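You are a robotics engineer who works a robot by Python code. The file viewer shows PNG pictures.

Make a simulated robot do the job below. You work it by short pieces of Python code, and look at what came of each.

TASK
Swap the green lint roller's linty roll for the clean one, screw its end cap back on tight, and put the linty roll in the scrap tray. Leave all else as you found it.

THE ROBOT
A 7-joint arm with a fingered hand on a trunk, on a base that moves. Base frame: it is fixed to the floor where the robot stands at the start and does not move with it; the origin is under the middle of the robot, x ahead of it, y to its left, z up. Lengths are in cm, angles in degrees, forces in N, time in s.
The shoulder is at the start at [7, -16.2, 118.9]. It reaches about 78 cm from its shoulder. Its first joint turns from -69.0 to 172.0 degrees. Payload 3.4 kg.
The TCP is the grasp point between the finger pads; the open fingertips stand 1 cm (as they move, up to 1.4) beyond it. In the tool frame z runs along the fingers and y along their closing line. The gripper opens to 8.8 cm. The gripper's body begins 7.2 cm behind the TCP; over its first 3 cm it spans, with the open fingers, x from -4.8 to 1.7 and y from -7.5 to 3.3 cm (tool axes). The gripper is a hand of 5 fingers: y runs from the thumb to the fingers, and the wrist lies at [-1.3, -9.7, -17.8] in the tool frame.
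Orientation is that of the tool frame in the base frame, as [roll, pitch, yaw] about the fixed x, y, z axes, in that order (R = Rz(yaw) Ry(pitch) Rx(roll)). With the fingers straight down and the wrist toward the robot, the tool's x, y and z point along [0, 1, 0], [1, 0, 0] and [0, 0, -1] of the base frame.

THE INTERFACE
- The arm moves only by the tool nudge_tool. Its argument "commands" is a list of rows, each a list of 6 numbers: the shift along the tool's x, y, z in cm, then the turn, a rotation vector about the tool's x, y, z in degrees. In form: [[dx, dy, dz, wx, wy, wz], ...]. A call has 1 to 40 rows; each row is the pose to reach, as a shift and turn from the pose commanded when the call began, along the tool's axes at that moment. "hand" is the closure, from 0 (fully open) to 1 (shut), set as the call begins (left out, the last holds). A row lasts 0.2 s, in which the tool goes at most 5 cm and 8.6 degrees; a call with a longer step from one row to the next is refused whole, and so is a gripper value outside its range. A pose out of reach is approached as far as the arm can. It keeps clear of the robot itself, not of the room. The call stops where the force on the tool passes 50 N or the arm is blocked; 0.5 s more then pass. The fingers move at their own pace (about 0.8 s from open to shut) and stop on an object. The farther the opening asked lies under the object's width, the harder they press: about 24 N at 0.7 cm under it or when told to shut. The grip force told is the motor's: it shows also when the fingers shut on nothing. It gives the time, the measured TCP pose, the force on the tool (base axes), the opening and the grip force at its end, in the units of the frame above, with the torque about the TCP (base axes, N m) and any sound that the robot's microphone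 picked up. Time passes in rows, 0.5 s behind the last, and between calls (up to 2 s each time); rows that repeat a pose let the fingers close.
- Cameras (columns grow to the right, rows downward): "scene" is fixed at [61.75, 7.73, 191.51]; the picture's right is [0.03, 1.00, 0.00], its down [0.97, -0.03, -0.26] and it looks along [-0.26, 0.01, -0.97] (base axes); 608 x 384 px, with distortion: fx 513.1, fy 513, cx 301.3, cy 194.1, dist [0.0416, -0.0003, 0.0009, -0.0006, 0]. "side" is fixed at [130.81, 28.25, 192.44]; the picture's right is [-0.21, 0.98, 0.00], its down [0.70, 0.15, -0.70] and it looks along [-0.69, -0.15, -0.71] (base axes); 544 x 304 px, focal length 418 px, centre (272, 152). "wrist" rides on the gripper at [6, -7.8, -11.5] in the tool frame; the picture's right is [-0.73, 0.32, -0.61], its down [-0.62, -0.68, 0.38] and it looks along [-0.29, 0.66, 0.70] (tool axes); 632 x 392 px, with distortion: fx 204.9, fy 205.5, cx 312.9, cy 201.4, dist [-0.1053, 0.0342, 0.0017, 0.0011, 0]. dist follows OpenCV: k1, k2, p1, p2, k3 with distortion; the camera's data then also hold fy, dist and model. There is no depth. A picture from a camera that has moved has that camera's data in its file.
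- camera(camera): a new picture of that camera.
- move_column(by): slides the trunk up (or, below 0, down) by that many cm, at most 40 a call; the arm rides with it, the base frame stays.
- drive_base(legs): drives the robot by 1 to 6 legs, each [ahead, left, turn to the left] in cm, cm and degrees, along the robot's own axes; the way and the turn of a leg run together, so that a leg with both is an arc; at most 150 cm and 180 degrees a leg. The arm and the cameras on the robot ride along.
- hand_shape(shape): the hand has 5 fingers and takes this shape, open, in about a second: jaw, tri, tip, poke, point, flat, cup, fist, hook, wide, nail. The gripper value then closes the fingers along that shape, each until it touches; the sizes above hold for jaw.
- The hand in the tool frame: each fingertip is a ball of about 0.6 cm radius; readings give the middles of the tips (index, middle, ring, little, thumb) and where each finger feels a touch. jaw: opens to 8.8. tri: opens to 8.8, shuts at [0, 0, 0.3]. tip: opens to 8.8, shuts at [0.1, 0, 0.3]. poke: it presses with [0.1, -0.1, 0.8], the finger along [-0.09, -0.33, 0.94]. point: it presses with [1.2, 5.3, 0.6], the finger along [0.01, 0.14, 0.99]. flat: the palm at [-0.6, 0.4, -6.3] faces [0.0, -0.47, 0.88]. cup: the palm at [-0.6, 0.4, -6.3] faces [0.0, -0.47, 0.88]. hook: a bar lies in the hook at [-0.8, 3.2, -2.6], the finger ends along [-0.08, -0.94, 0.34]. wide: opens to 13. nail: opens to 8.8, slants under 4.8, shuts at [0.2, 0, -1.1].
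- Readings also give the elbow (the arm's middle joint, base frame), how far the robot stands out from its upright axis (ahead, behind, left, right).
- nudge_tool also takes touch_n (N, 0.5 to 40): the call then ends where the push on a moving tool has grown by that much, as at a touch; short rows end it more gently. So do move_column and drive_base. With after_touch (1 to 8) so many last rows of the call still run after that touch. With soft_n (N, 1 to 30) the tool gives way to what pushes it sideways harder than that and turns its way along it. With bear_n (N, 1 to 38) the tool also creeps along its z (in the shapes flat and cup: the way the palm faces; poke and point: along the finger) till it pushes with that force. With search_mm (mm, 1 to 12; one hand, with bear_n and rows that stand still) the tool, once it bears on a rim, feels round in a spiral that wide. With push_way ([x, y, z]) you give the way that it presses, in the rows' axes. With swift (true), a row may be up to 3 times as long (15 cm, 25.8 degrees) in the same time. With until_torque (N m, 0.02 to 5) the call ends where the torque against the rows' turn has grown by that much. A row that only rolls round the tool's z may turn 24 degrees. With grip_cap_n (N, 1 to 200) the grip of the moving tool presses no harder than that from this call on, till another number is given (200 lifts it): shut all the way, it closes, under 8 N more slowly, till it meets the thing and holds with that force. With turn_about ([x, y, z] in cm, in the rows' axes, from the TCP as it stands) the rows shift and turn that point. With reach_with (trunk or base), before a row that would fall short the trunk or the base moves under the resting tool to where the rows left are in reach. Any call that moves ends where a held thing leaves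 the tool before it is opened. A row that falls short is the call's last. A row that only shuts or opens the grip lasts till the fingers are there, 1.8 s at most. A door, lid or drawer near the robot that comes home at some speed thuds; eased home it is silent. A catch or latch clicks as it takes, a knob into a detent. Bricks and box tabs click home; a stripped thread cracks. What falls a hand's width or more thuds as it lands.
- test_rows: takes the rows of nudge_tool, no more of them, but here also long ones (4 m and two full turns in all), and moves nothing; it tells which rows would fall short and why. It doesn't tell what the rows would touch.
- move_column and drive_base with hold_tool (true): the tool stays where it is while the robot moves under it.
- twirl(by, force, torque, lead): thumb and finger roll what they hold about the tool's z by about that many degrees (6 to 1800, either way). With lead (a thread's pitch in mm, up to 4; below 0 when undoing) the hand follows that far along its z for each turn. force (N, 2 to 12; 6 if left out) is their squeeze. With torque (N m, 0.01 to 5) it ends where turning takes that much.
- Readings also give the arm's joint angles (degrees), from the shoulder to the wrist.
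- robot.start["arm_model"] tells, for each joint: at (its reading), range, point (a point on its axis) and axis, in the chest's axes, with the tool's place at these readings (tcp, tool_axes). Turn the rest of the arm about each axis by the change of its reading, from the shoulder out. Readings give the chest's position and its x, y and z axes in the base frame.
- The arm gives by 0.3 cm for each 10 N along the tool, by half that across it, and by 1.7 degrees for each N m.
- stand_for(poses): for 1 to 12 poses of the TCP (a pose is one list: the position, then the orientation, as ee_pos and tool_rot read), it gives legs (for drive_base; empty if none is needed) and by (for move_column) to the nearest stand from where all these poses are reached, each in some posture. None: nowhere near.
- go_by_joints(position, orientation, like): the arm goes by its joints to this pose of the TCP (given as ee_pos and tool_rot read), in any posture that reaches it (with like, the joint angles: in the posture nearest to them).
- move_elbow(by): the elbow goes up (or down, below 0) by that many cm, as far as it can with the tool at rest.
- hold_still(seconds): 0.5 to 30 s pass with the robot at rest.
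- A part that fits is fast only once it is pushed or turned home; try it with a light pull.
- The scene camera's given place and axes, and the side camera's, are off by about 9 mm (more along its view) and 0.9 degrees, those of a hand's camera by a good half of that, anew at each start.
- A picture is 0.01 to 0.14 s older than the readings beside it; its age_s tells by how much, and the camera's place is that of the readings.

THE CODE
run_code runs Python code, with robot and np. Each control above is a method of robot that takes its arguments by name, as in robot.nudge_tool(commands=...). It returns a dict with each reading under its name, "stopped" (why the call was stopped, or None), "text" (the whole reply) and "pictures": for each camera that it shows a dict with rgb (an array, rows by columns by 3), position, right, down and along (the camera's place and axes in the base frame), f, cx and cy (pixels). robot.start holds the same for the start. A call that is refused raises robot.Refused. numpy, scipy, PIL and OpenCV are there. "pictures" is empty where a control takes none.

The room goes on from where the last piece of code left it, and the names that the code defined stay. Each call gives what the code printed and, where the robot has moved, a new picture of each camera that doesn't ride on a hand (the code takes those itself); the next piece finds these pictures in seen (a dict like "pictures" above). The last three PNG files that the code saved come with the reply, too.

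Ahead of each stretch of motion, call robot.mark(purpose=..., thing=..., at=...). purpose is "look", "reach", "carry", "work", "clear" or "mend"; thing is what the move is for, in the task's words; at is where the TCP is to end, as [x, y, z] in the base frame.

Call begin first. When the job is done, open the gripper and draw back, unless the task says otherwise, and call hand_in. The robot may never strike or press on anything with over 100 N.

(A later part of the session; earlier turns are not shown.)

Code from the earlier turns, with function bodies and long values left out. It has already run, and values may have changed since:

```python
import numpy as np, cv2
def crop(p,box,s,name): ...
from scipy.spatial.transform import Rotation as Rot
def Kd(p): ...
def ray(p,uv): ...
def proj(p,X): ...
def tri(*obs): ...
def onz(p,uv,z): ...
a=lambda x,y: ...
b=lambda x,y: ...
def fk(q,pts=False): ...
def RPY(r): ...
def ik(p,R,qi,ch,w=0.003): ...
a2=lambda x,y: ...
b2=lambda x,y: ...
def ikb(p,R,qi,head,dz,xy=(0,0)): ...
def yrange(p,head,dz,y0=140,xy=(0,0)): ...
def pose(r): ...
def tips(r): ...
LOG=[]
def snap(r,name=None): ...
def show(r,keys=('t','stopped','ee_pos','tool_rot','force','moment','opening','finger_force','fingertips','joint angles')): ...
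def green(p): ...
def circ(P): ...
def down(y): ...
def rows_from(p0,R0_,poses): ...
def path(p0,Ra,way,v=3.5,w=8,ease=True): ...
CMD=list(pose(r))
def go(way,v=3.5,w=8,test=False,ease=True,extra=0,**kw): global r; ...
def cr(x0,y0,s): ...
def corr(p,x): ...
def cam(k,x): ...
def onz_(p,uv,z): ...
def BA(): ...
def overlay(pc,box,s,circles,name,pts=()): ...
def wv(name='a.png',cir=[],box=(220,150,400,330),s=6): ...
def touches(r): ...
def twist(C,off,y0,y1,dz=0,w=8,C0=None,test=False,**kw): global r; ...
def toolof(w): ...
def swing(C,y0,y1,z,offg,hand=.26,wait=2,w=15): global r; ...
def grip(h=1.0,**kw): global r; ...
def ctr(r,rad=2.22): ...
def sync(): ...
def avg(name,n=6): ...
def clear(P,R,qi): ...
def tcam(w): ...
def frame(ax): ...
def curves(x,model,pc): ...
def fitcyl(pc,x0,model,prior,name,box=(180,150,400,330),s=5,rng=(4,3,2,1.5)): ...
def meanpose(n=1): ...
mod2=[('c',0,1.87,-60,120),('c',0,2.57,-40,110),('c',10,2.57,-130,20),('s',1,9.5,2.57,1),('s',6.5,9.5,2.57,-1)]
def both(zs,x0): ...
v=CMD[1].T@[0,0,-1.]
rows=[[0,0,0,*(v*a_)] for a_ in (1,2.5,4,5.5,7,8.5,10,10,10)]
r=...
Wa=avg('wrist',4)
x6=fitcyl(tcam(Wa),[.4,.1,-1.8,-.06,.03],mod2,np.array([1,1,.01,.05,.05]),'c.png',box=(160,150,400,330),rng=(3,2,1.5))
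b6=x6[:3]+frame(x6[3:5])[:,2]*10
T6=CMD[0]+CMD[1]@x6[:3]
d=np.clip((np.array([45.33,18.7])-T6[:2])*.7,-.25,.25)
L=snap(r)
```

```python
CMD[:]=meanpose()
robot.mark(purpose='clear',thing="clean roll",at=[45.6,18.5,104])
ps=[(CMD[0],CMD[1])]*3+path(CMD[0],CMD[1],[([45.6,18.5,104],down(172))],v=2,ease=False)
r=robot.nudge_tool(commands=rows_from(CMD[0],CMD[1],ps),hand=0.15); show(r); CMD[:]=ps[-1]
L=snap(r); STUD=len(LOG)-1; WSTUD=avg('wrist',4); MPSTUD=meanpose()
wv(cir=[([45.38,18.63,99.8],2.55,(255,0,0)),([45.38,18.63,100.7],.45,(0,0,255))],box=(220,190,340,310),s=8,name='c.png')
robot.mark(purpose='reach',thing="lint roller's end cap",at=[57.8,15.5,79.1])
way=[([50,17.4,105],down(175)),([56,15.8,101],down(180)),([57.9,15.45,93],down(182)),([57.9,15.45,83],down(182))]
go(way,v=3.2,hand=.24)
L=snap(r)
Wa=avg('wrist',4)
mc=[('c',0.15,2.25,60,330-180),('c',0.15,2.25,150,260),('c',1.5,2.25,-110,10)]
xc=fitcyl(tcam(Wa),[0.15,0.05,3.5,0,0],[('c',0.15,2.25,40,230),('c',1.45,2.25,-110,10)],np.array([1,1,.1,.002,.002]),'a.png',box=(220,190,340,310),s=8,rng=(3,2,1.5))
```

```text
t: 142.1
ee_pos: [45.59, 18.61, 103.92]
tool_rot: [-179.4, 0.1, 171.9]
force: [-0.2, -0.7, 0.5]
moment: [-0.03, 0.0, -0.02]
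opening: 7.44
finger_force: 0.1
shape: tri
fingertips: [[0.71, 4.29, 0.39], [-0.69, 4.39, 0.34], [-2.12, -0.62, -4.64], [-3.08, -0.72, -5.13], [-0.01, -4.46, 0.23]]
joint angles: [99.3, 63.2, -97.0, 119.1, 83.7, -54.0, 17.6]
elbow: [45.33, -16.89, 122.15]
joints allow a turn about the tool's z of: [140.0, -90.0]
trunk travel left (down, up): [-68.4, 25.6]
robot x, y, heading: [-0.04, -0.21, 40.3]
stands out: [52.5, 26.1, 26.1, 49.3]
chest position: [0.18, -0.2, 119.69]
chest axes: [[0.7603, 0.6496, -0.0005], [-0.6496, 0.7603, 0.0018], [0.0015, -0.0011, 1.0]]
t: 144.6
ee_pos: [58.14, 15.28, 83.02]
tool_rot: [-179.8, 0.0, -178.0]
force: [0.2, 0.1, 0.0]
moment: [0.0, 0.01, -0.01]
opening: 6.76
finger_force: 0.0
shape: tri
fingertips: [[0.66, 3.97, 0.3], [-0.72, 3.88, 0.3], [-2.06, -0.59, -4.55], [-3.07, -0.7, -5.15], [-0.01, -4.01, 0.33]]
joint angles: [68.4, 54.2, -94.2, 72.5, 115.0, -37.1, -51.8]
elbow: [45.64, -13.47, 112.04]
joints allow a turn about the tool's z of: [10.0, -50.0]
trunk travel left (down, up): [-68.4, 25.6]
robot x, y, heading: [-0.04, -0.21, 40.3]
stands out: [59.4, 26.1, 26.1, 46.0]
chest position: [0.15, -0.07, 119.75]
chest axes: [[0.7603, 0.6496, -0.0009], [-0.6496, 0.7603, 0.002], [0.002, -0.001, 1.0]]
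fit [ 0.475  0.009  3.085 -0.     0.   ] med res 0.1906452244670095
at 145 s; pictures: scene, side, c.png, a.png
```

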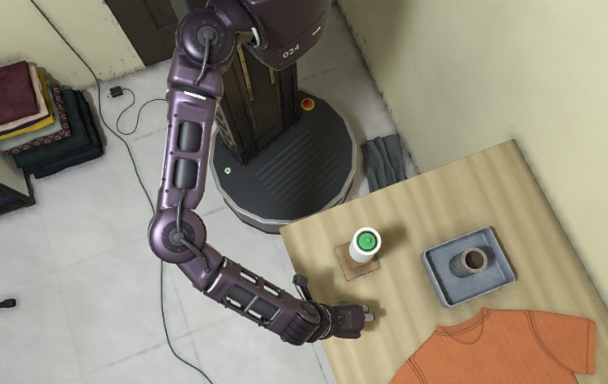

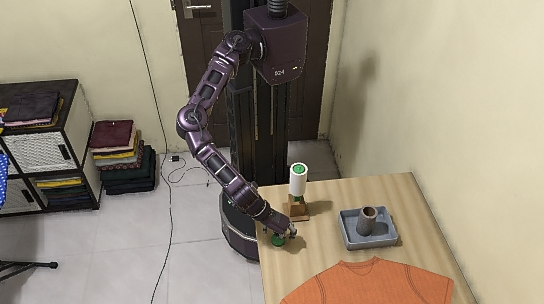

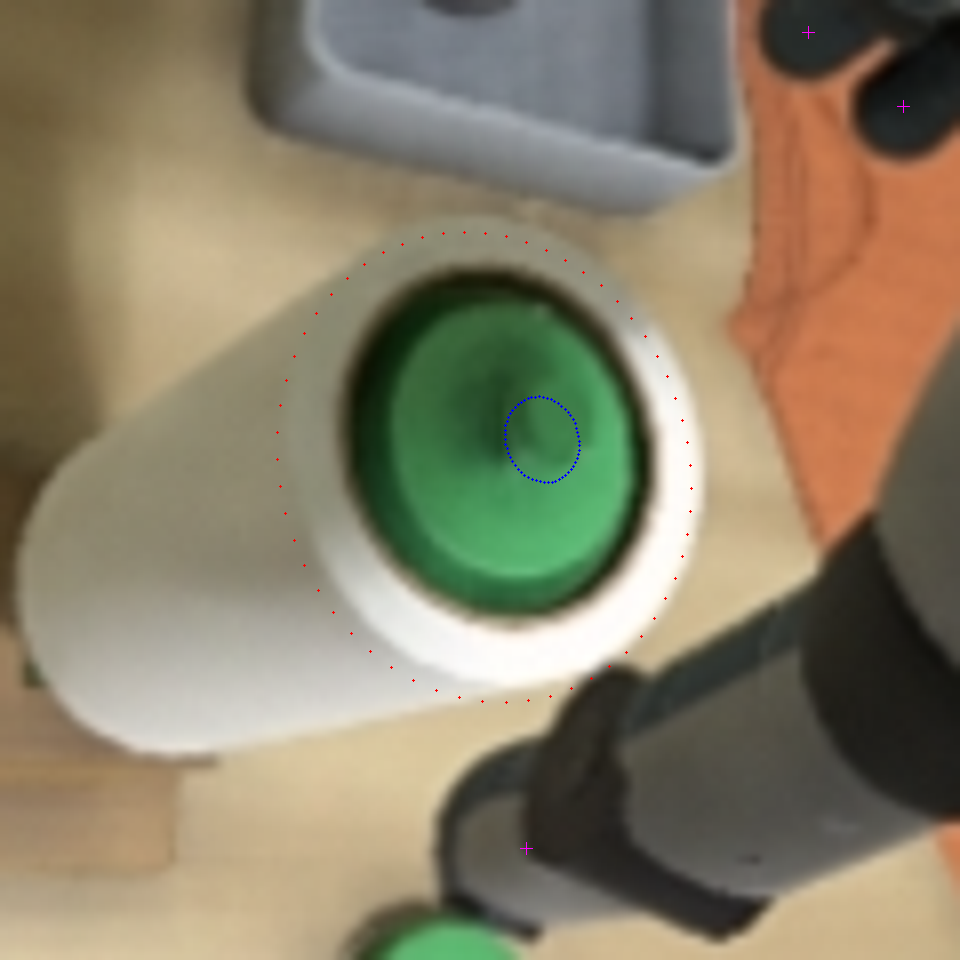

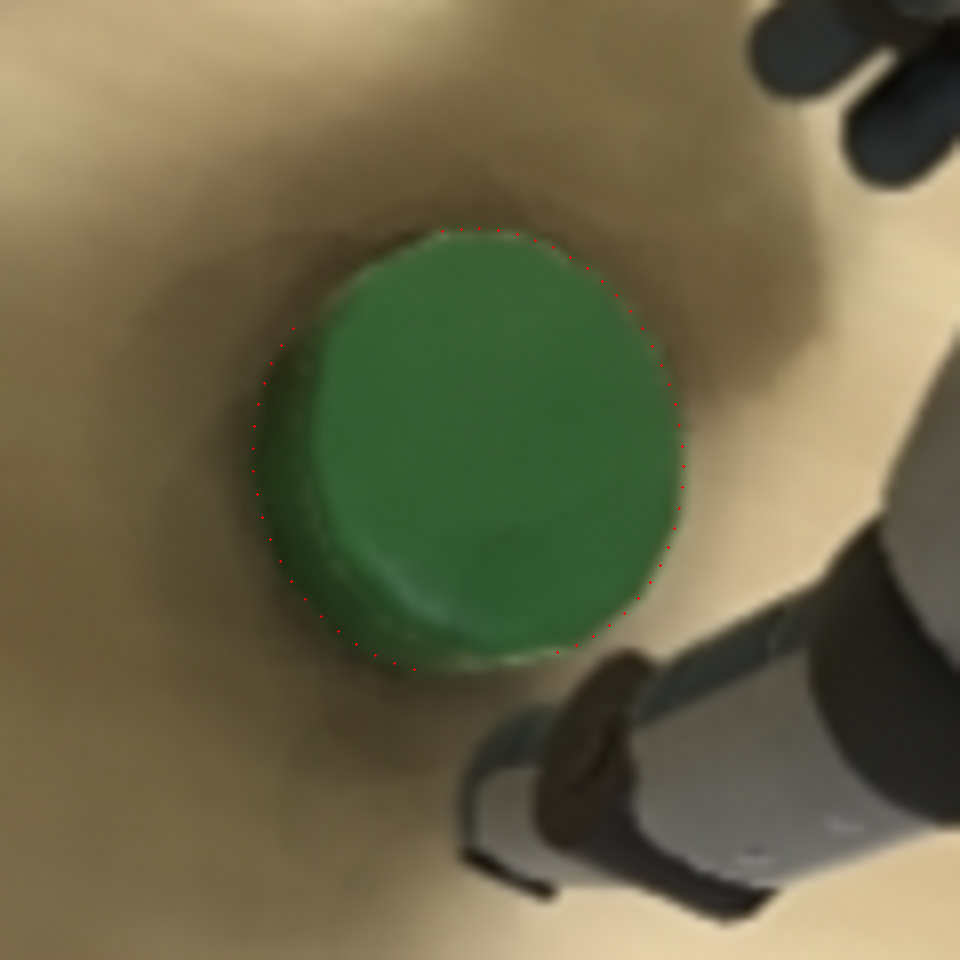

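```python
CMD[:]=meanpose();print(CMD[0])
P=CMD[0]+CMD[1]@[.3,.1,0];P[2]=79.15
go([([P[0],P[1],80.3],down(182)),(P,down(182))],v=1.2)
L=snap(r);Wa=avg('wrist',4)
mcap=[('c',0.15,2.28,30,200),('c',1.45,2.28,-75,10)]
xc0=fitcyl(tcam(Wa),[0.1,0.0,-.4,0,0],mcap,np.array([1,1,.1,.002,.002]),'b.png',box=(240,190,360,310),s=8,rng=(4,3,2,1.5))
```

```text
[58.0666927  15.27075086 82.96201177]
t: 146.0
ee_pos: [57.75, 15.41, 79.06]
tool_rot: [-179.8, 0.0, -178.0]
force: [1.1, -0.4, 0.6]
moment: [0.0, -0.01, 0.02]
opening: 6.76
finger_force: 0.1
shape: tri
fingertips: [[0.66, 3.97, 0.3], [-0.72, 3.88, 0.3], [-2.06, -0.59, -4.55], [-3.07, -0.7, -5.15], [-0.01, -4.01, 0.33]]
joint angles: [62.4, 50.8, -91.6, 66.8, 116.9, -35.2, -57.2]
elbow: [44.87, -12.06, 109.7]
joints allow a turn about the tool's z of: [10.0, -40.0]
trunk travel left (down, up): [-68.4, 25.6]
robot x, y, heading: [-0.04, -0.21, 40.3]
stands out: [59.3, 26.1, 26.1, 44.6]
chest position: [0.15, -0.07, 119.75]
chest axes: [[0.7603, 0.6496, -0.0009], [-0.6496, 0.7603, 0.002], [0.002, -0.0009, 1.0]]
fit [ 0.097 -0.115 -0.791  0.     0.   ] med res 0.16608779073064167
at 146 s; pictures: scene, side, b.png
```

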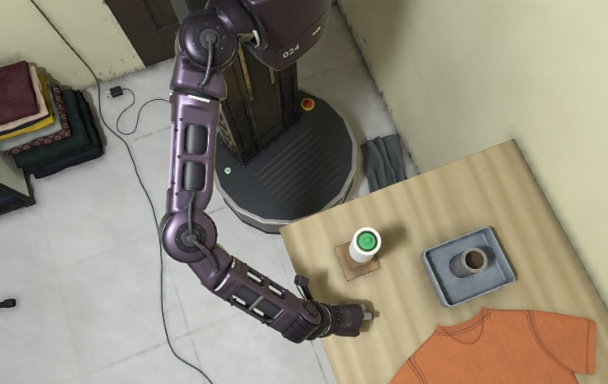

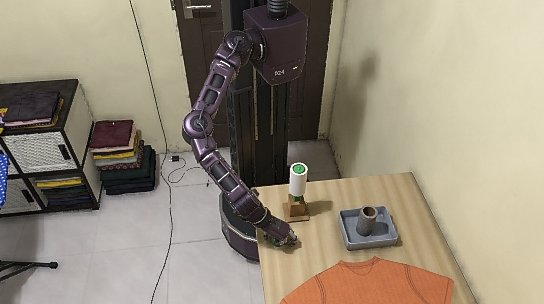

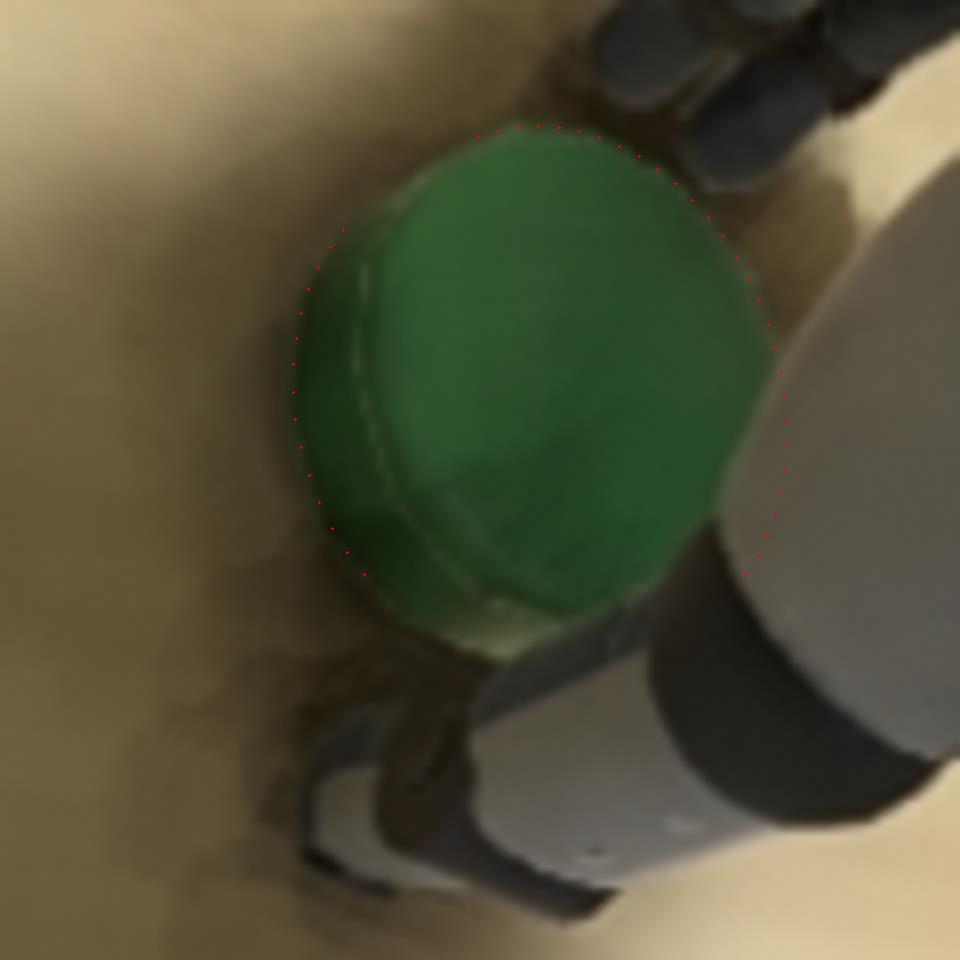

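```python
grip(grip_cap_n=6)
grip(grip_cap_n=14)
print(ctr(r))
L=snap(r);Wa=avg('wrist',4)
xc1=fitcyl(tcam(Wa),xc0,mcap,np.array([1,1,.1,.002,.002]),'b.png',box=(240,190,360,310),s=8,rng=(4,3,2,1.5))
```

```text
t: 147.5
ee_pos: [57.75, 15.4, 79.1]
tool_rot: [-179.8, 0.0, -178.0]
force: [0.0, -0.3, 0.9]
mean force: [-0.02, 0.06, -0.11]
moment: [0.01, -0.01, 0.0]
opening: 3.86
finger_force: 6.2
shape: tri
fingertips: [[0.76, 2.34, 0.26], [-0.82, 2.41, 0.29], [-2.12, -0.62, -4.82], [-3.09, -0.63, -5.23], [-0.03, -2.87, 0.26]]
touch: [[0.65, 1.9, 0.23], [-0.68, 1.91, 0.31], -, -, [-0.03, -2.46, -0.12]]
joint angles: [62.5, 50.8, -91.7, 66.9, 116.9, -35.1, -57.1]
elbow: [44.87, -12.06, 109.7]
joints allow a turn about the tool's z of: [10.0, -40.0]
trunk travel left (down, up): [-68.4, 25.6]
robot x, y, heading: [-0.04, -0.21, 40.3]
stands out: [59.2, 26.1, 26.1, 44.7]
chest position: [0.14, -0.08, 119.75]
chest axes: [[0.7603, 0.6496, -0.0008], [-0.6496, 0.7603, 0.002], [0.0019, -0.001, 1.0]]
t: 148.3
ee_pos: [57.75, 15.4, 79.1]
tool_rot: [-179.8, 0.0, -178.0]
force: [-0.2, 0.7, 0.3]
mean force: [0.39, 0.01, 0.07]
moment: [0.02, 0.01, -0.02]
opening: 3.46
finger_force: 13.7
shape: tri
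fingertips: [[0.8, 2.17, 0.44], [-0.65, 2.22, 0.32], [-2.12, -0.62, -5.2], [-3.02, -0.54, -5.72], [-0.07, -2.79, 0.27]]
touch: [[0.82, 1.71, 0.25], [-0.58, 1.96, 0.3], -, -, [-0.06, -2.41, 0.11]]
joint angles: [62.5, 50.8, -91.7, 66.9, 116.9, -35.1, -57.1]
elbow: [44.87, -12.06, 109.7]
joints allow a turn about the tool's z of: [10.0, -40.0]
trunk travel left (down, up): [-68.4, 25.6]
robot x, y, heading: [-0.04, -0.21, 40.3]
stands out: [59.2, 26.1, 26.1, 44.7]
chest position: [0.14, -0.08, 119.75]
chest axes: [[0.7602, 0.6496, -0.0008], [-0.6496, 0.7602, 0.002], [0.0019, -0.001, 1.0]]
(array([-0.27, -0.22]), array([-0.  , -0.02, -0.02]))
fit [ 0.035  0.019 -0.462  0.     0.   ] med res 0.14801417179171958
at 148 s; pictures: scene, side, b.png
```

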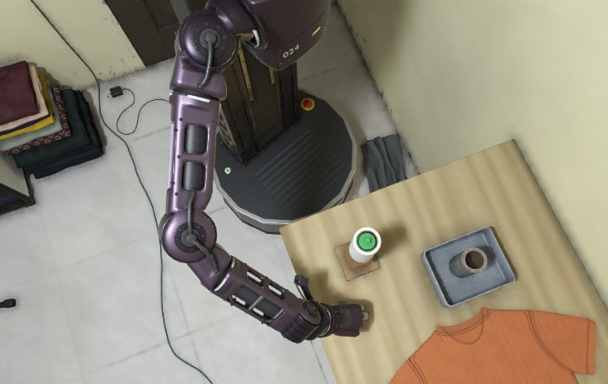

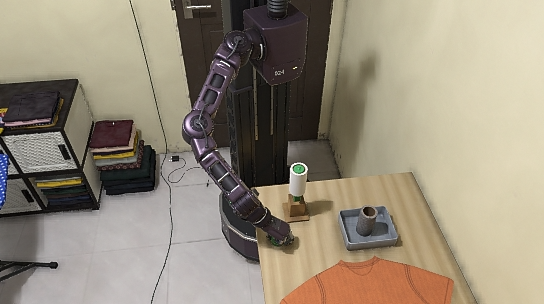

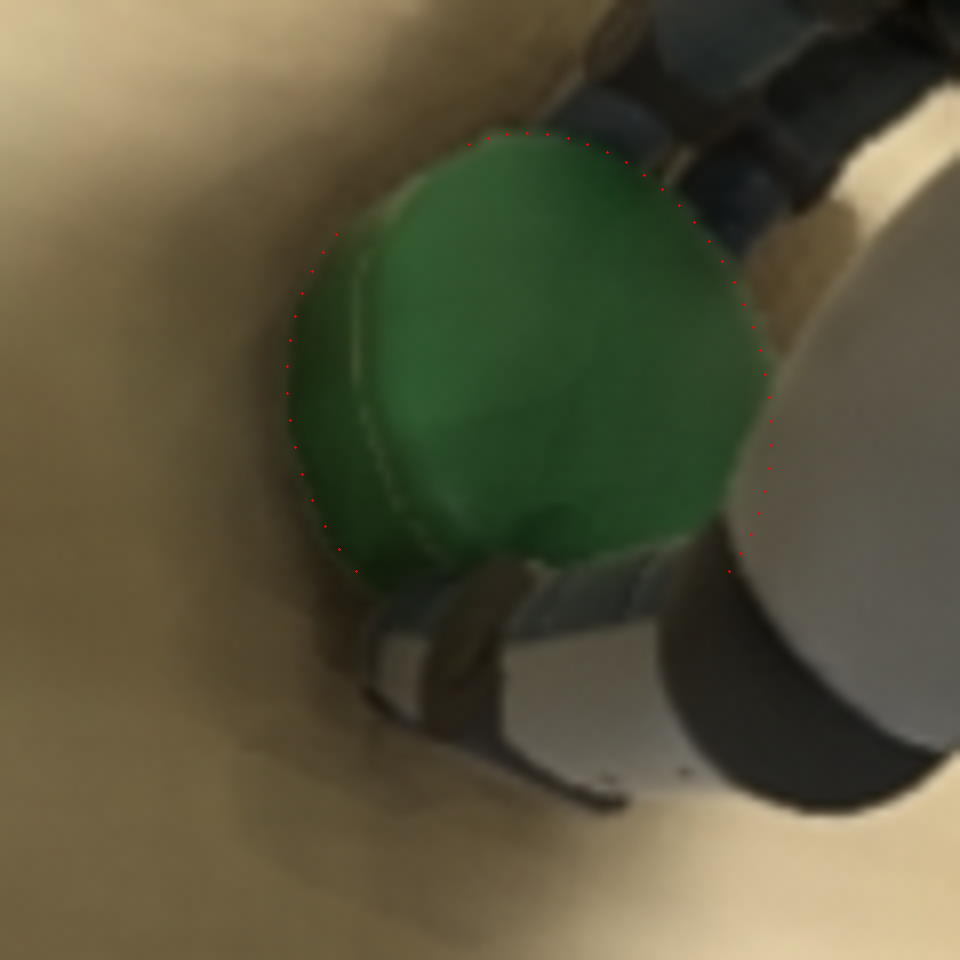

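```python
CAPHELD=Wa
robot.mark(purpose='carry',thing="lint roller's end cap",at=[45.4,18.6,101.8])
c0=CMD[0].copy();offc=np.array([.05,-.1,0])
way=[(c0+[0,0,5],down(184)),([57.3,15.6,97],down(203)),([55,16.2,104.5],down(217)),([49,17.8,106.5],down(232)),(np.array([45.38,18.63,105])-down(242)@offc,down(242))]
go(way,v=3.2,w=6)
L=snap(r);Wa=avg('wrist',4)
xc2=fitcyl(tcam(Wa),xc1,mcap,np.array([1,1,.01,.002,.002]),'b.png',box=(220,190,360,310),s=8,rng=(3,2,1.5))
crop(avg('side'),(275,135,325,205),14,'c.png')
```

```text
t: 151.6
ee_pos: [45.2, 18.78, 104.85]
tool_rot: [-179.7, 0.1, -118.2]
force: [-0.3, -0.5, 0.1]
moment: [-0.01, -0.02, -0.02]
opening: 3.46
finger_force: 14.0
shape: tri
fingertips: [[0.72, 2.22, 0.23], [-0.65, 2.22, 0.32], [-2.13, -0.42, -5.48], [-3.06, -0.51, -5.88], [-0.04, -2.69, 0.25]]
touch: [[0.7, 2.02, 0.23], [-0.72, 1.89, 0.28], -, -, [0.01, -2.38, 0.12]]
joint angles: [101.1, 49.0, -101.8, 88.9, 133.0, -76.9, -77.6]
elbow: [46.7, -9.48, 123.93]
joints allow a turn about the tool's z of: [210.0, -20.0]
trunk travel left (down, up): [-68.4, 25.6]
robot x, y, heading: [-0.04, -0.21, 40.3]
stands out: [56.7, 26.1, 26.1, 44.8]
chest position: [0.37, -0.05, 120.21]
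chest axes: [[0.7603, 0.6496, -0.0009], [-0.6496, 0.7603, 0.0017], [0.0018, -0.0007, 1.0]]
fit [ 0.015  0.006 -0.465 -0.     0.001] med res 0.29935132521586716
at 152 s; pictures: scene, side, b.png, c.png
```

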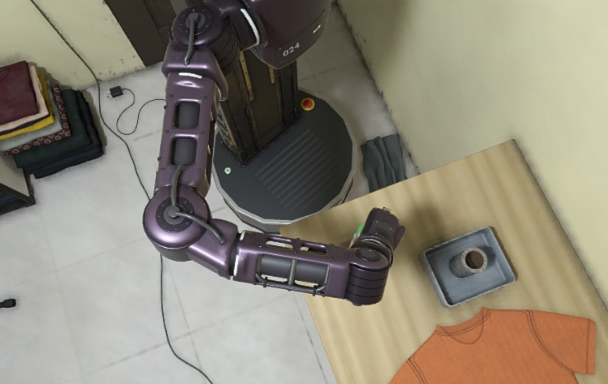

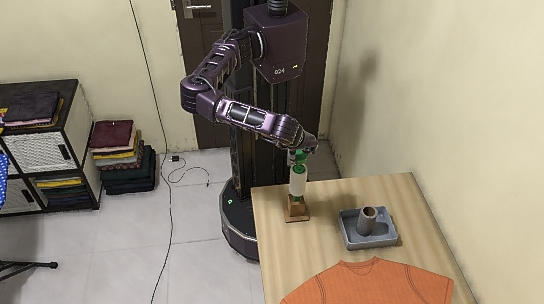

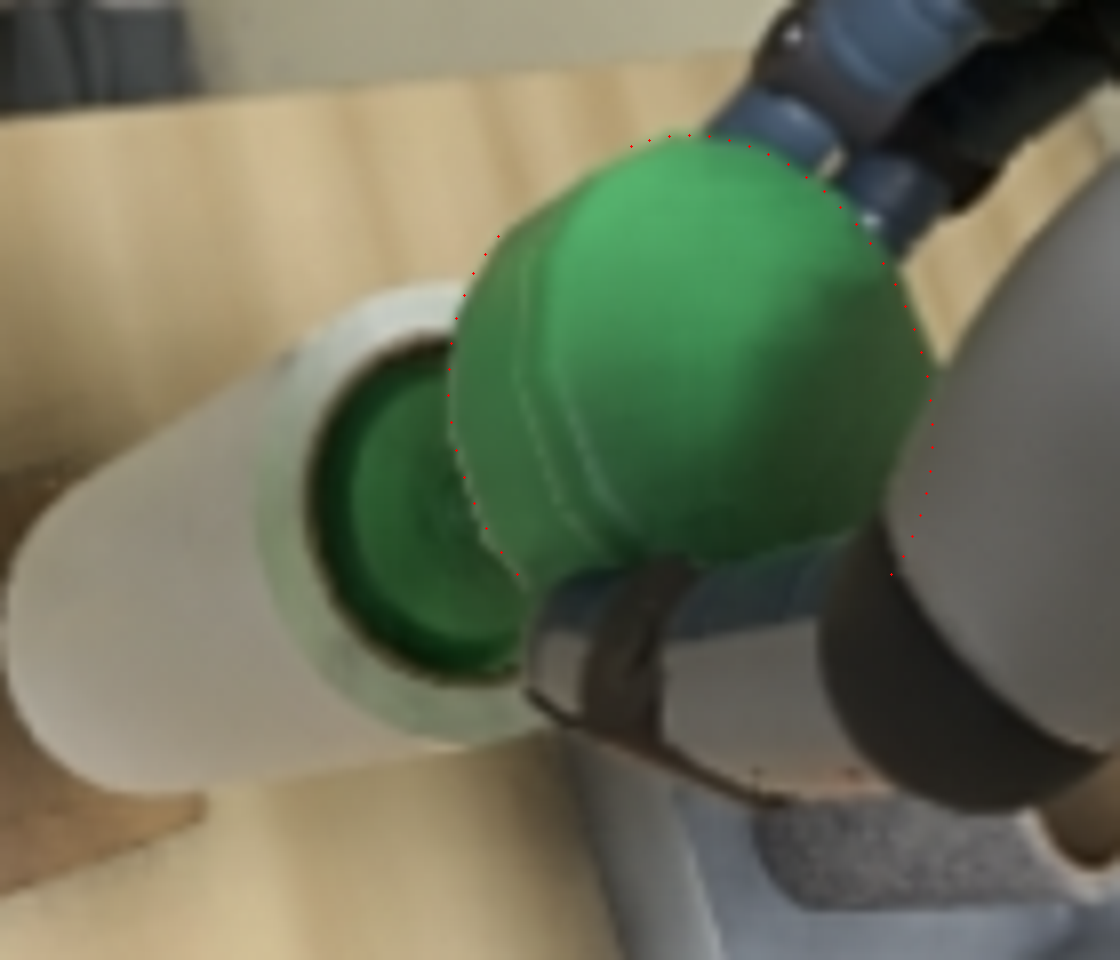

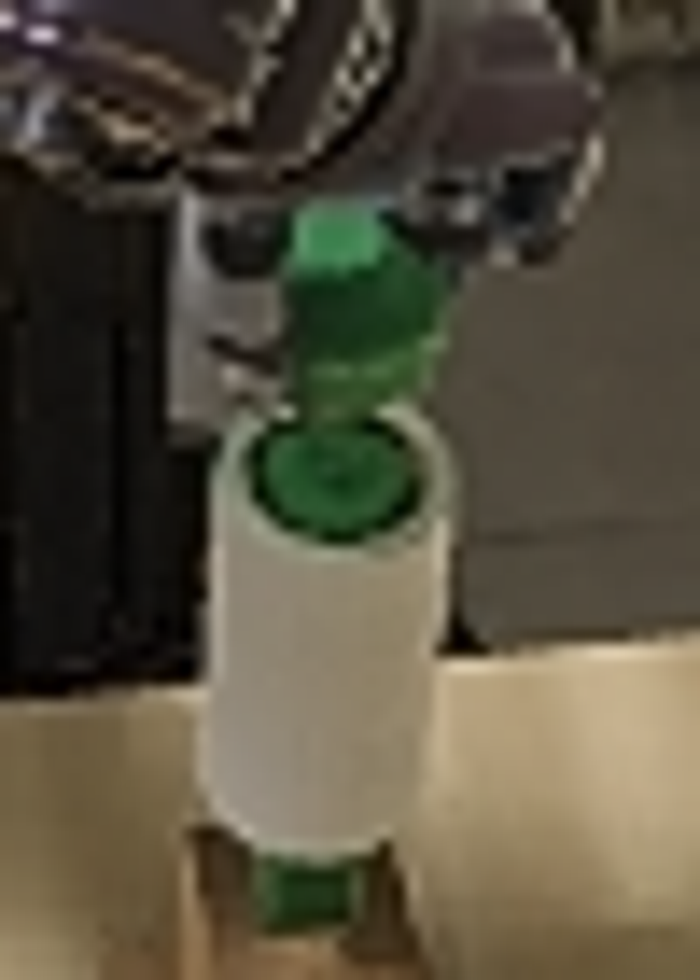

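```python
mp=meanpose();print(mp[0],Rot.from_matrix(mp[1]).as_euler('xyz',degrees=True),(mp[1].T@(np.array([45.38,18.63,99.85])-mp[0])).round(2))
mr=[('c',0,1.9,-110,50),('c',0,2.55,-110,55),('c',10,2.55,-130,20),('s',1,9.5,2.55,1),('s',1,9.5,2.55,-1)]
xr=fitcyl(tcam(Wa),[0,-.1,mp[0][2]-99.85,0,0],mr,np.array([1,1,.01,.01,.01]),'a.png',box=(210,200,330,300),s=9,rng=(3,2,1.5))
# same fits on an earlier picture with the cap on its thread, as a check of the bias
for i in (8,14,17,19):
    print(i,LOG[i]['r']['ee_pos'],LOG[i]['r']['opening'])
    z=LOG[i]['r']['ee_pos'][2]
    a_=fitcyl(tcam(LOG[i]['w']),[0.3,-.2,z-99.85,0,0],[('c',0,2.55,-80,30),('c',10,2.55,-130,20),('s',1,9.5,2.55,1),('s',5,9.5,2.55,-1)],np.array([1,1,.01,.01,.01]),'b.png',box=(210,190,350,300),s=7,rng=(3,2,1.5))
    zc=z-101.5-{8:.1,14:.32,17:.43,19:.53}[i]
    b_=fitcyl(tcam(LOG[i]['w']),[0.3,-.2,zc,0,0],mcap,np.array([1,1,.01,.002,.002]),'c.png',box=(210,190,350,300),s=7,rng=(3,2,1.5))
```

```text
[ 45.19175334  18.76510142 104.87277469] [-1.79714062e+02  1.09240006e-01 -1.18209367e+02] [ 0.04 -0.2   5.02]
fit [-8.900e-02 -5.600e-02  5.021e+00 -4.000e-03  2.000e-03] med res 0.19738053973253478
8 [45.52, 18.42, 101.26] 6.34
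fit [ 0.323 -0.177  1.408 -0.005 -0.006] med res 0.11416654756097118
fit [ 0.306 -0.17  -0.346 -0.     0.001] med res 0.3847744166582888
14 [45.6, 18.31, 101.59] 6.51
fit [ 0.27  -0.2    1.737 -0.003 -0.005] med res 0.1933670219264065
fit [ 0.392 -0.357 -0.563 -0.     0.   ] med res 0.1859963244803659
17 [45.71, 18.43, 101.78] 6.58
fit [ 0.187 -0.222  1.926  0.003 -0.009] med res 0.21028182027004383
fit [ 0.241 -0.122 -0.152 -0.     0.001] med res 0.5333616041246386
19 [45.45, 18.22, 101.7] 6.38
fit [ 0.343 -0.256  1.848 -0.003 -0.005] med res 0.10534321333057522
fit [ 0.446 -0.373 -0.562 -0.     0.   ] med res 0.17959892502844665
at 152 s; pictures: a.png, b.png, c.png
```

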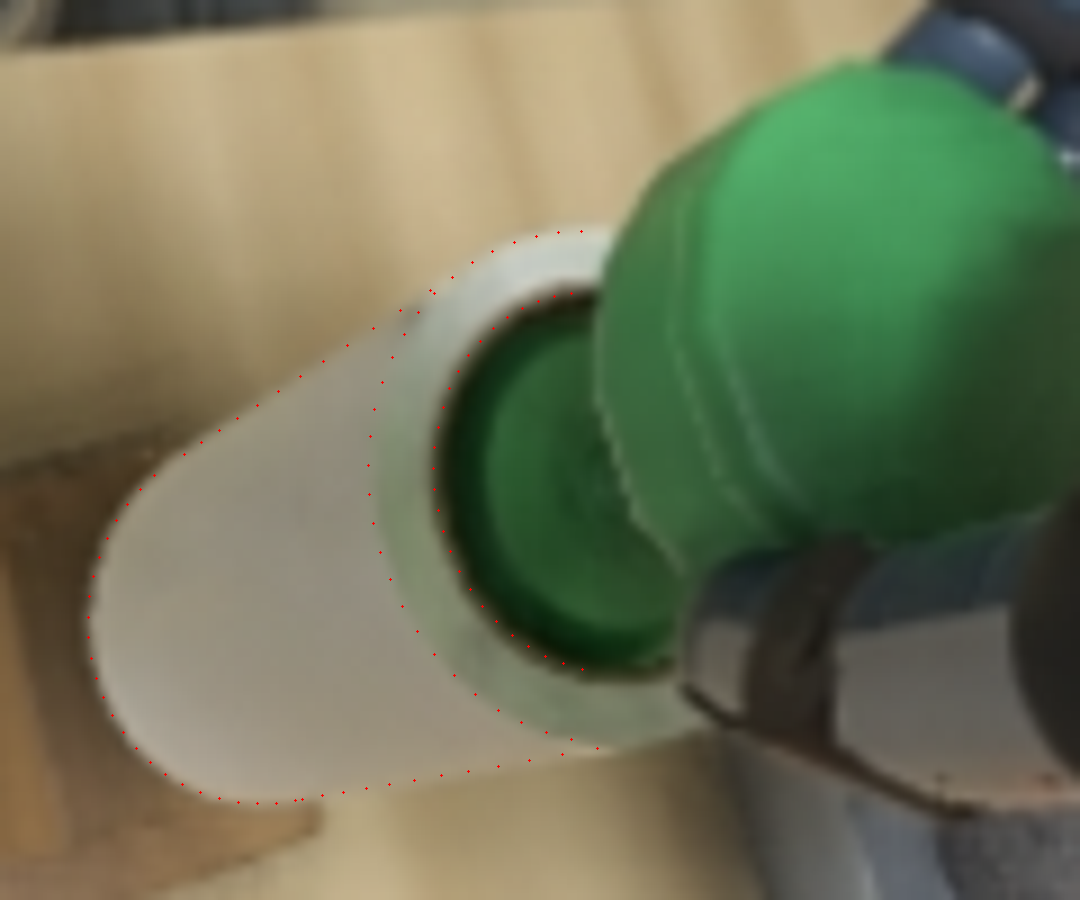

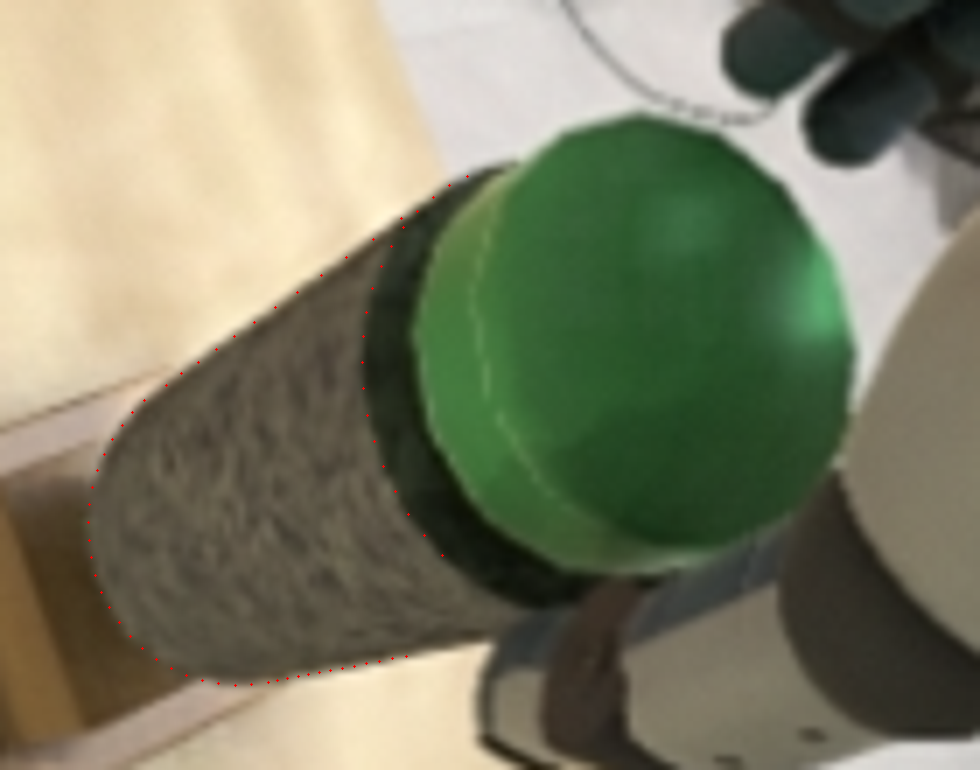

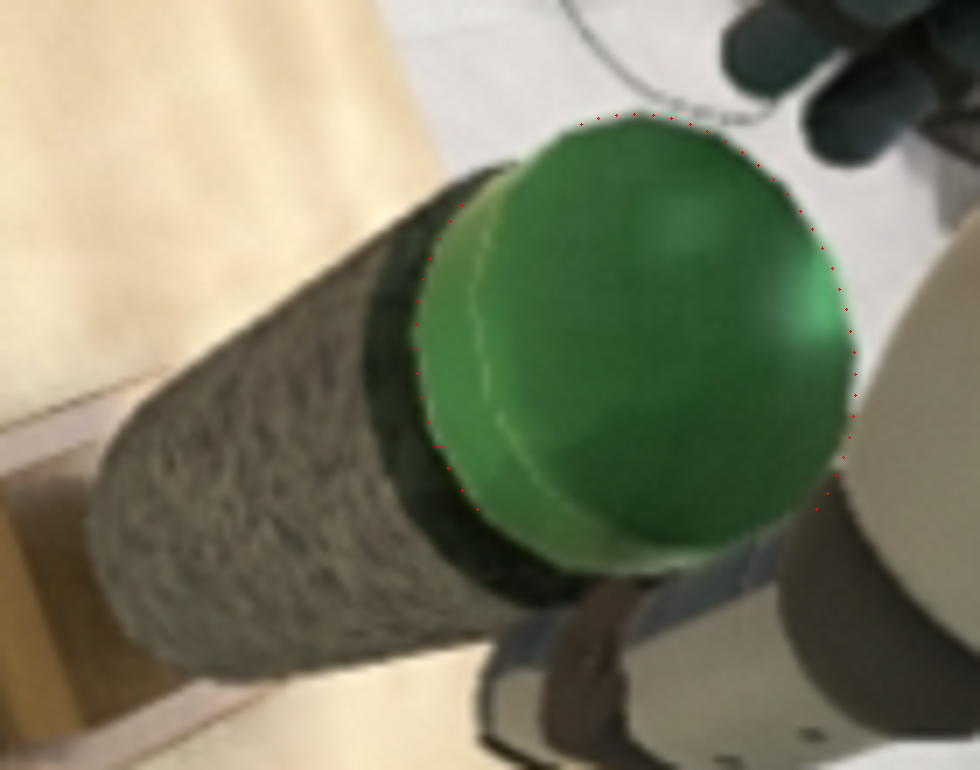

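```python
CMD[:]=meanpose()
P=CMD[0]+CMD[1]@[-.03,-.13,0]
go([([P[0],P[1],102.6],down(242))],v=.8,ease=False)
go([([P[0],P[1],100.9],down(242))],v=.2,ease=False,touch_n=3)
L=snap(r);Wa=avg('wrist',4);mp=meanpose();print(mp[0])
xc3=fitcyl(tcam(Wa),xc2,mcap,np.array([1,1,.01,.002,.002]),'b.png',box=(220,190,360,310),s=8,rng=(3,2,1.5))
mr2=[('c',0,2.55,-80,30),('c',10,2.55,-130,20),('s',1,9.5,2.55,1),('s',5,9.5,2.55,-1)]
xr=fitcyl(tcam(Wa),[0,0,mp[0][2]-99.85,0,0],mr2,np.array([1,1,.01,.01,.01]),'a.png',box=(210,190,350,300),s=8,rng=(3,2,1.5))
crop(avg('side'),(275,135,325,205),14,'c.png')
```

```text
t: 152.6
ee_pos: [45.5, 18.8, 102.78]
tool_rot: [-179.9, -0.1, -117.9]
force: [0.3, 0.9, -0.3]
moment: [-0.01, 0.05, -0.01]
opening: 3.46
finger_force: 14.1
shape: tri
fingertips: [[0.72, 2.22, 0.23], [-0.65, 2.22, 0.32], [-2.13, -0.42, -5.48], [-3.06, -0.51, -5.88], [0.12, -2.81, 0.29]]
touch: [[0.69, 1.92, 0.33], [-0.74, 1.9, 0.34], -, -, [0.07, -2.36, 0.14]]
joint angles: [98.1, 48.6, -101.8, 88.1, 131.9, -75.5, -79.5]
elbow: [46.62, -9.34, 122.79]
joints allow a turn about the tool's z of: [210.0, -30.0]
trunk travel left (down, up): [-68.9, 25.1]
robot x, y, heading: [-0.04, -0.21, 40.3]
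stands out: [57.0, 26.1, 26.1, 44.6]
chest position: [0.38, -0.05, 120.21]
chest axes: [[0.7602, 0.6496, -0.001], [-0.6496, 0.7602, 0.0018], [0.002, -0.0007, 1.0]]
t: 154.4
ee_pos: [45.28, 18.82, 101.91]
tool_rot: [-179.9, -0.1, -117.9]
force: [0.4, 0.6, -0.7]
moment: [-0.01, 0.03, 0.0]
opening: 3.43
finger_force: 14.8
shape: tri
fingertips: [[0.72, 2.22, 0.23], [-0.65, 2.24, 0.4], [-2.13, -0.42, -5.48], [-3.06, -0.51, -5.88], [0.0, -2.79, 0.29]]
touch: [[0.74, 1.76, 0.29], [-0.68, 1.87, 0.33], -, -, [0.0, -2.51, 0.08]]
joint angles: [97.0, 48.8, -101.7, 88.6, 131.2, -74.7, -79.7]
elbow: [46.72, -9.53, 122.51]
joints allow a turn about the tool's z of: [210.0, -30.0]
trunk travel left (down, up): [-68.9, 25.1]
robot x, y, heading: [-0.04, -0.21, 40.3]
stands out: [56.8, 26.1, 26.1, 44.7]
chest position: [0.37, -0.06, 120.2]
chest axes: [[0.7602, 0.6496, -0.0009], [-0.6496, 0.7602, 0.0018], [0.0018, -0.0008, 1.0]]
stopped in row 7: the force on the tool changed by as much as was asked; the commanded pose now lies on the row's line, as far along as the tool got
[ 45.17298376  18.85890679 101.86367604]
fit [ 0.013 -0.024 -0.469 -0.     0.002] med res 0.3557290104959403
fit [-1.03e-01 -5.40e-02  2.01e+00 -2.00e-03 -6.00e-03] med res 0.19711919276255752
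at 154 s; pictures: scene, side, b.png, a.png, c.png
```

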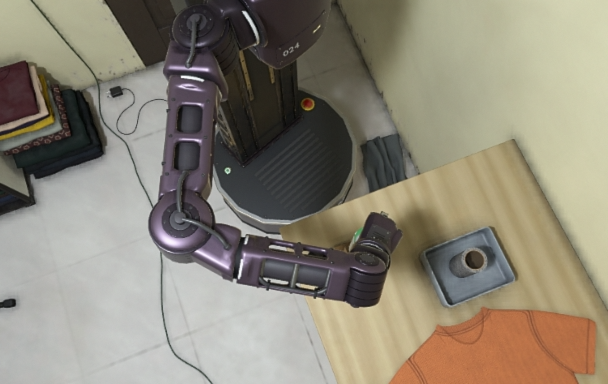

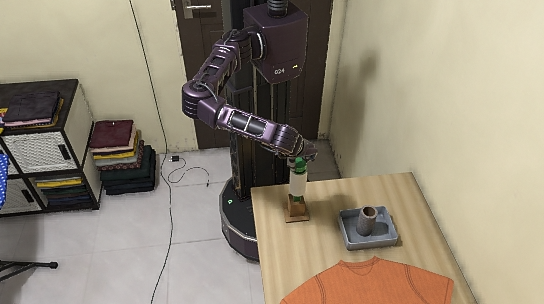

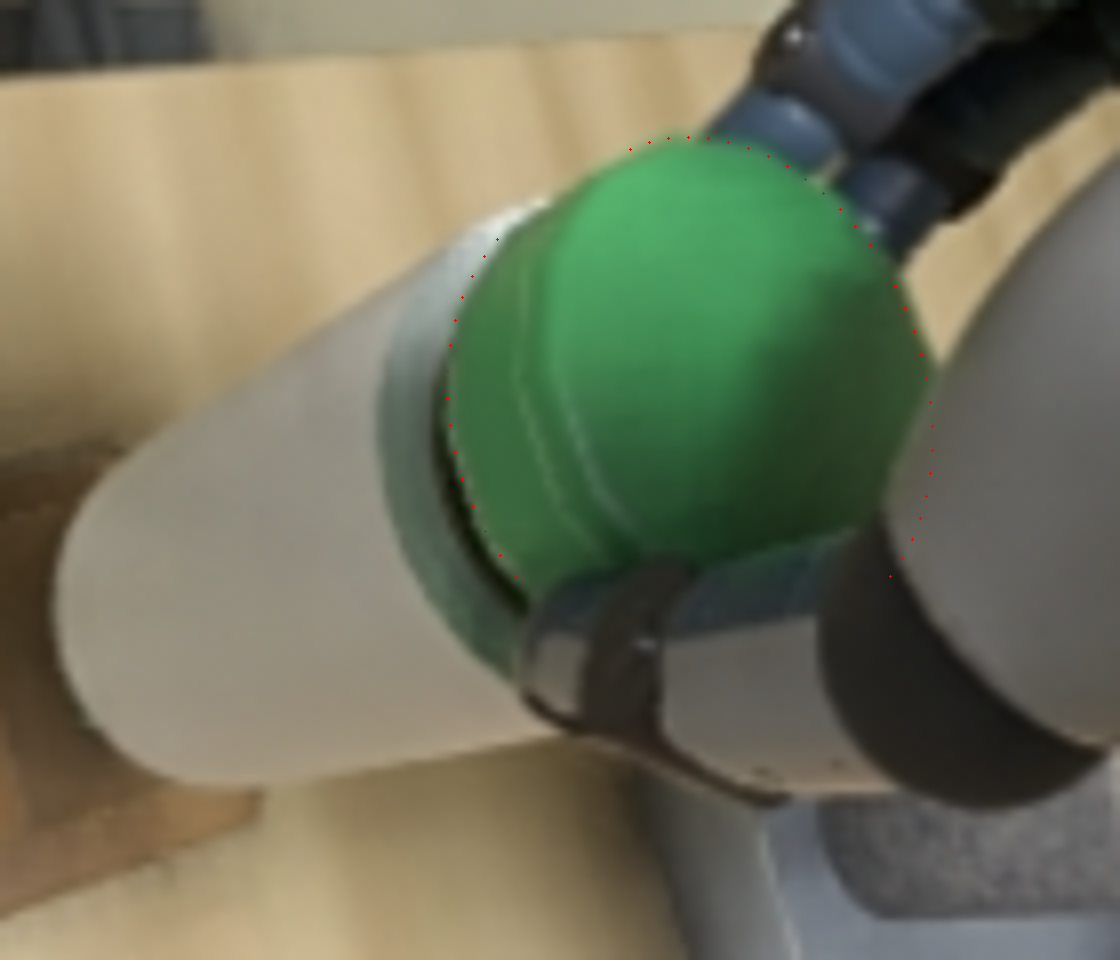

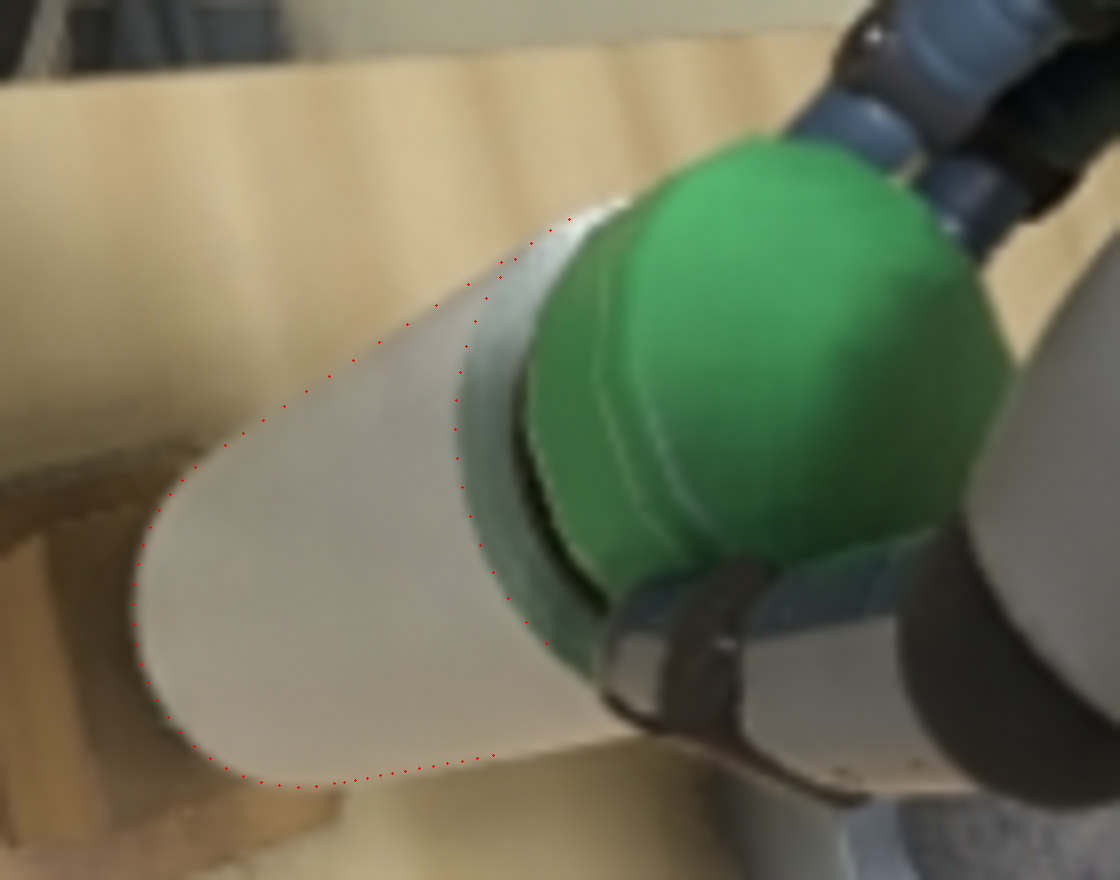

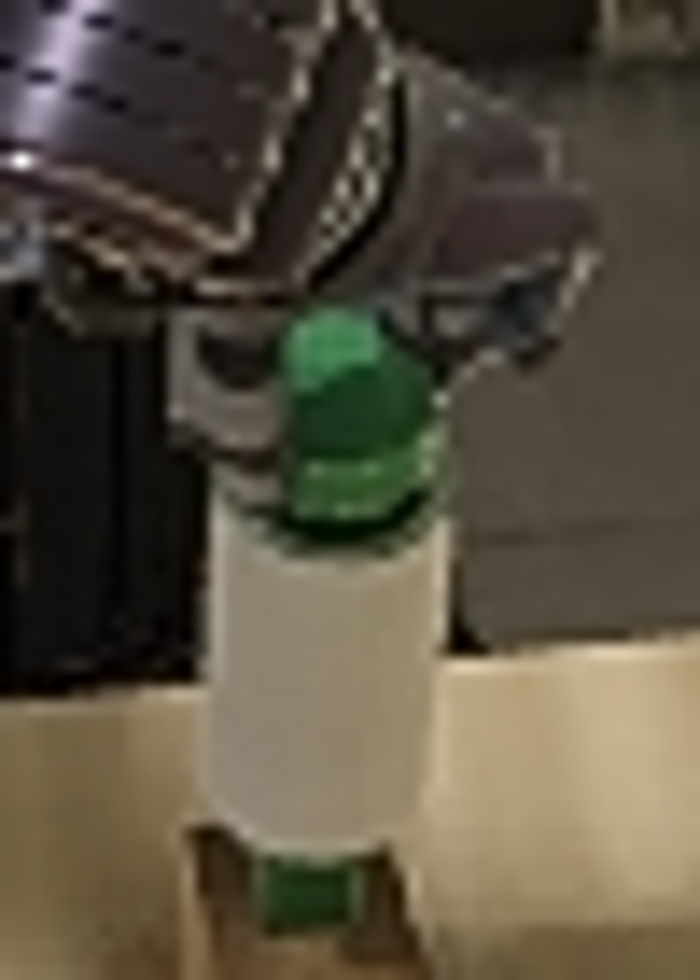

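```python
robot.mark(purpose='work',thing="lint roller's end cap",at=[45.4,18.6,101.2])
CMD[:]=meanpose()
off=np.array([.0,-.08,0]);C=CMD[0]+CMD[1]@off;print(C)
twist([45.33,18.68],off,242,58,w=7,bear_n=3.5,until_torque=0.15)
def status():
    global L,Wa,xr,xc
    L=snap(r);Wa=avg('wrist',4);mp=meanpose();print(mp[0])
    xc=fitcyl(tcam(Wa),[.1,-.1,-.46,0,0],mcap,np.array([1,1,.05,.002,.002]),'b.png',box=(220,190,360,310),s=8,rng=(5,3,2,1.5))
    xr=fitcyl(tcam(Wa),[xc[0]-.1,xc[1]+.05,mp[0][2]-99.85,0,0],mr2,np.array([1,1,.05,.02,.02]),'a.png',box=(210,190,350,300),s=8,rng=(4,3,2,1.5))
    crop(avg('side'),(275,135,325,205),14,'b.png')
status()
```

```text
[ 45.24372836  18.82155453 101.86377806]
t: 160.5
ee_pos: [45.44, 18.6, 101.86]
tool_rot: [-179.9, -0.1, 58.0]
force: [-1.0, -0.5, 1.6]
moment: [0.0, 0.02, 0.02]
opening: 3.4
finger_force: 13.9
shape: tri
fingertips: [[0.84, 2.01, 0.3], [-0.71, 2.15, 0.35], [-2.13, -0.42, -5.48], [-3.06, -0.51, -5.88], [0.12, -2.83, 0.33]]
touch: [[0.83, 1.8, 0.26], [-0.61, 1.85, 0.31], -, -, [0.03, -2.38, 0.23]]
joint angles: [124.4, 20.5, -136.9, 112.2, 91.7, -82.0, 151.4]
elbow: [41.09, 2.09, 135.29]
joints allow a turn about the tool's z of: [30.0, -100.0]
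trunk travel left (down, up): [-68.9, 25.1]
robot x, y, heading: [-0.04, -0.21, 40.3]
stands out: [51.3, 26.1, 26.1, 32.3]
chest position: [0.18, -0.1, 120.17]
chest axes: [[0.7603, 0.6496, -0.0006], [-0.6496, 0.7603, 0.0011], [0.0011, -0.0004, 1.0]]
[ 45.40714888  18.61277281 101.78297725]
fit [ 0.202 -0.308 -0.936 -0.    -0.   ] med res 0.1047855497823851
fit [ 1.49e-01 -1.48e-01  1.63e+00 -6.00e-03  1.00e-03] med res 0.09918648300388225
at 160 s; pictures: scene, side, a.png, b.png
```

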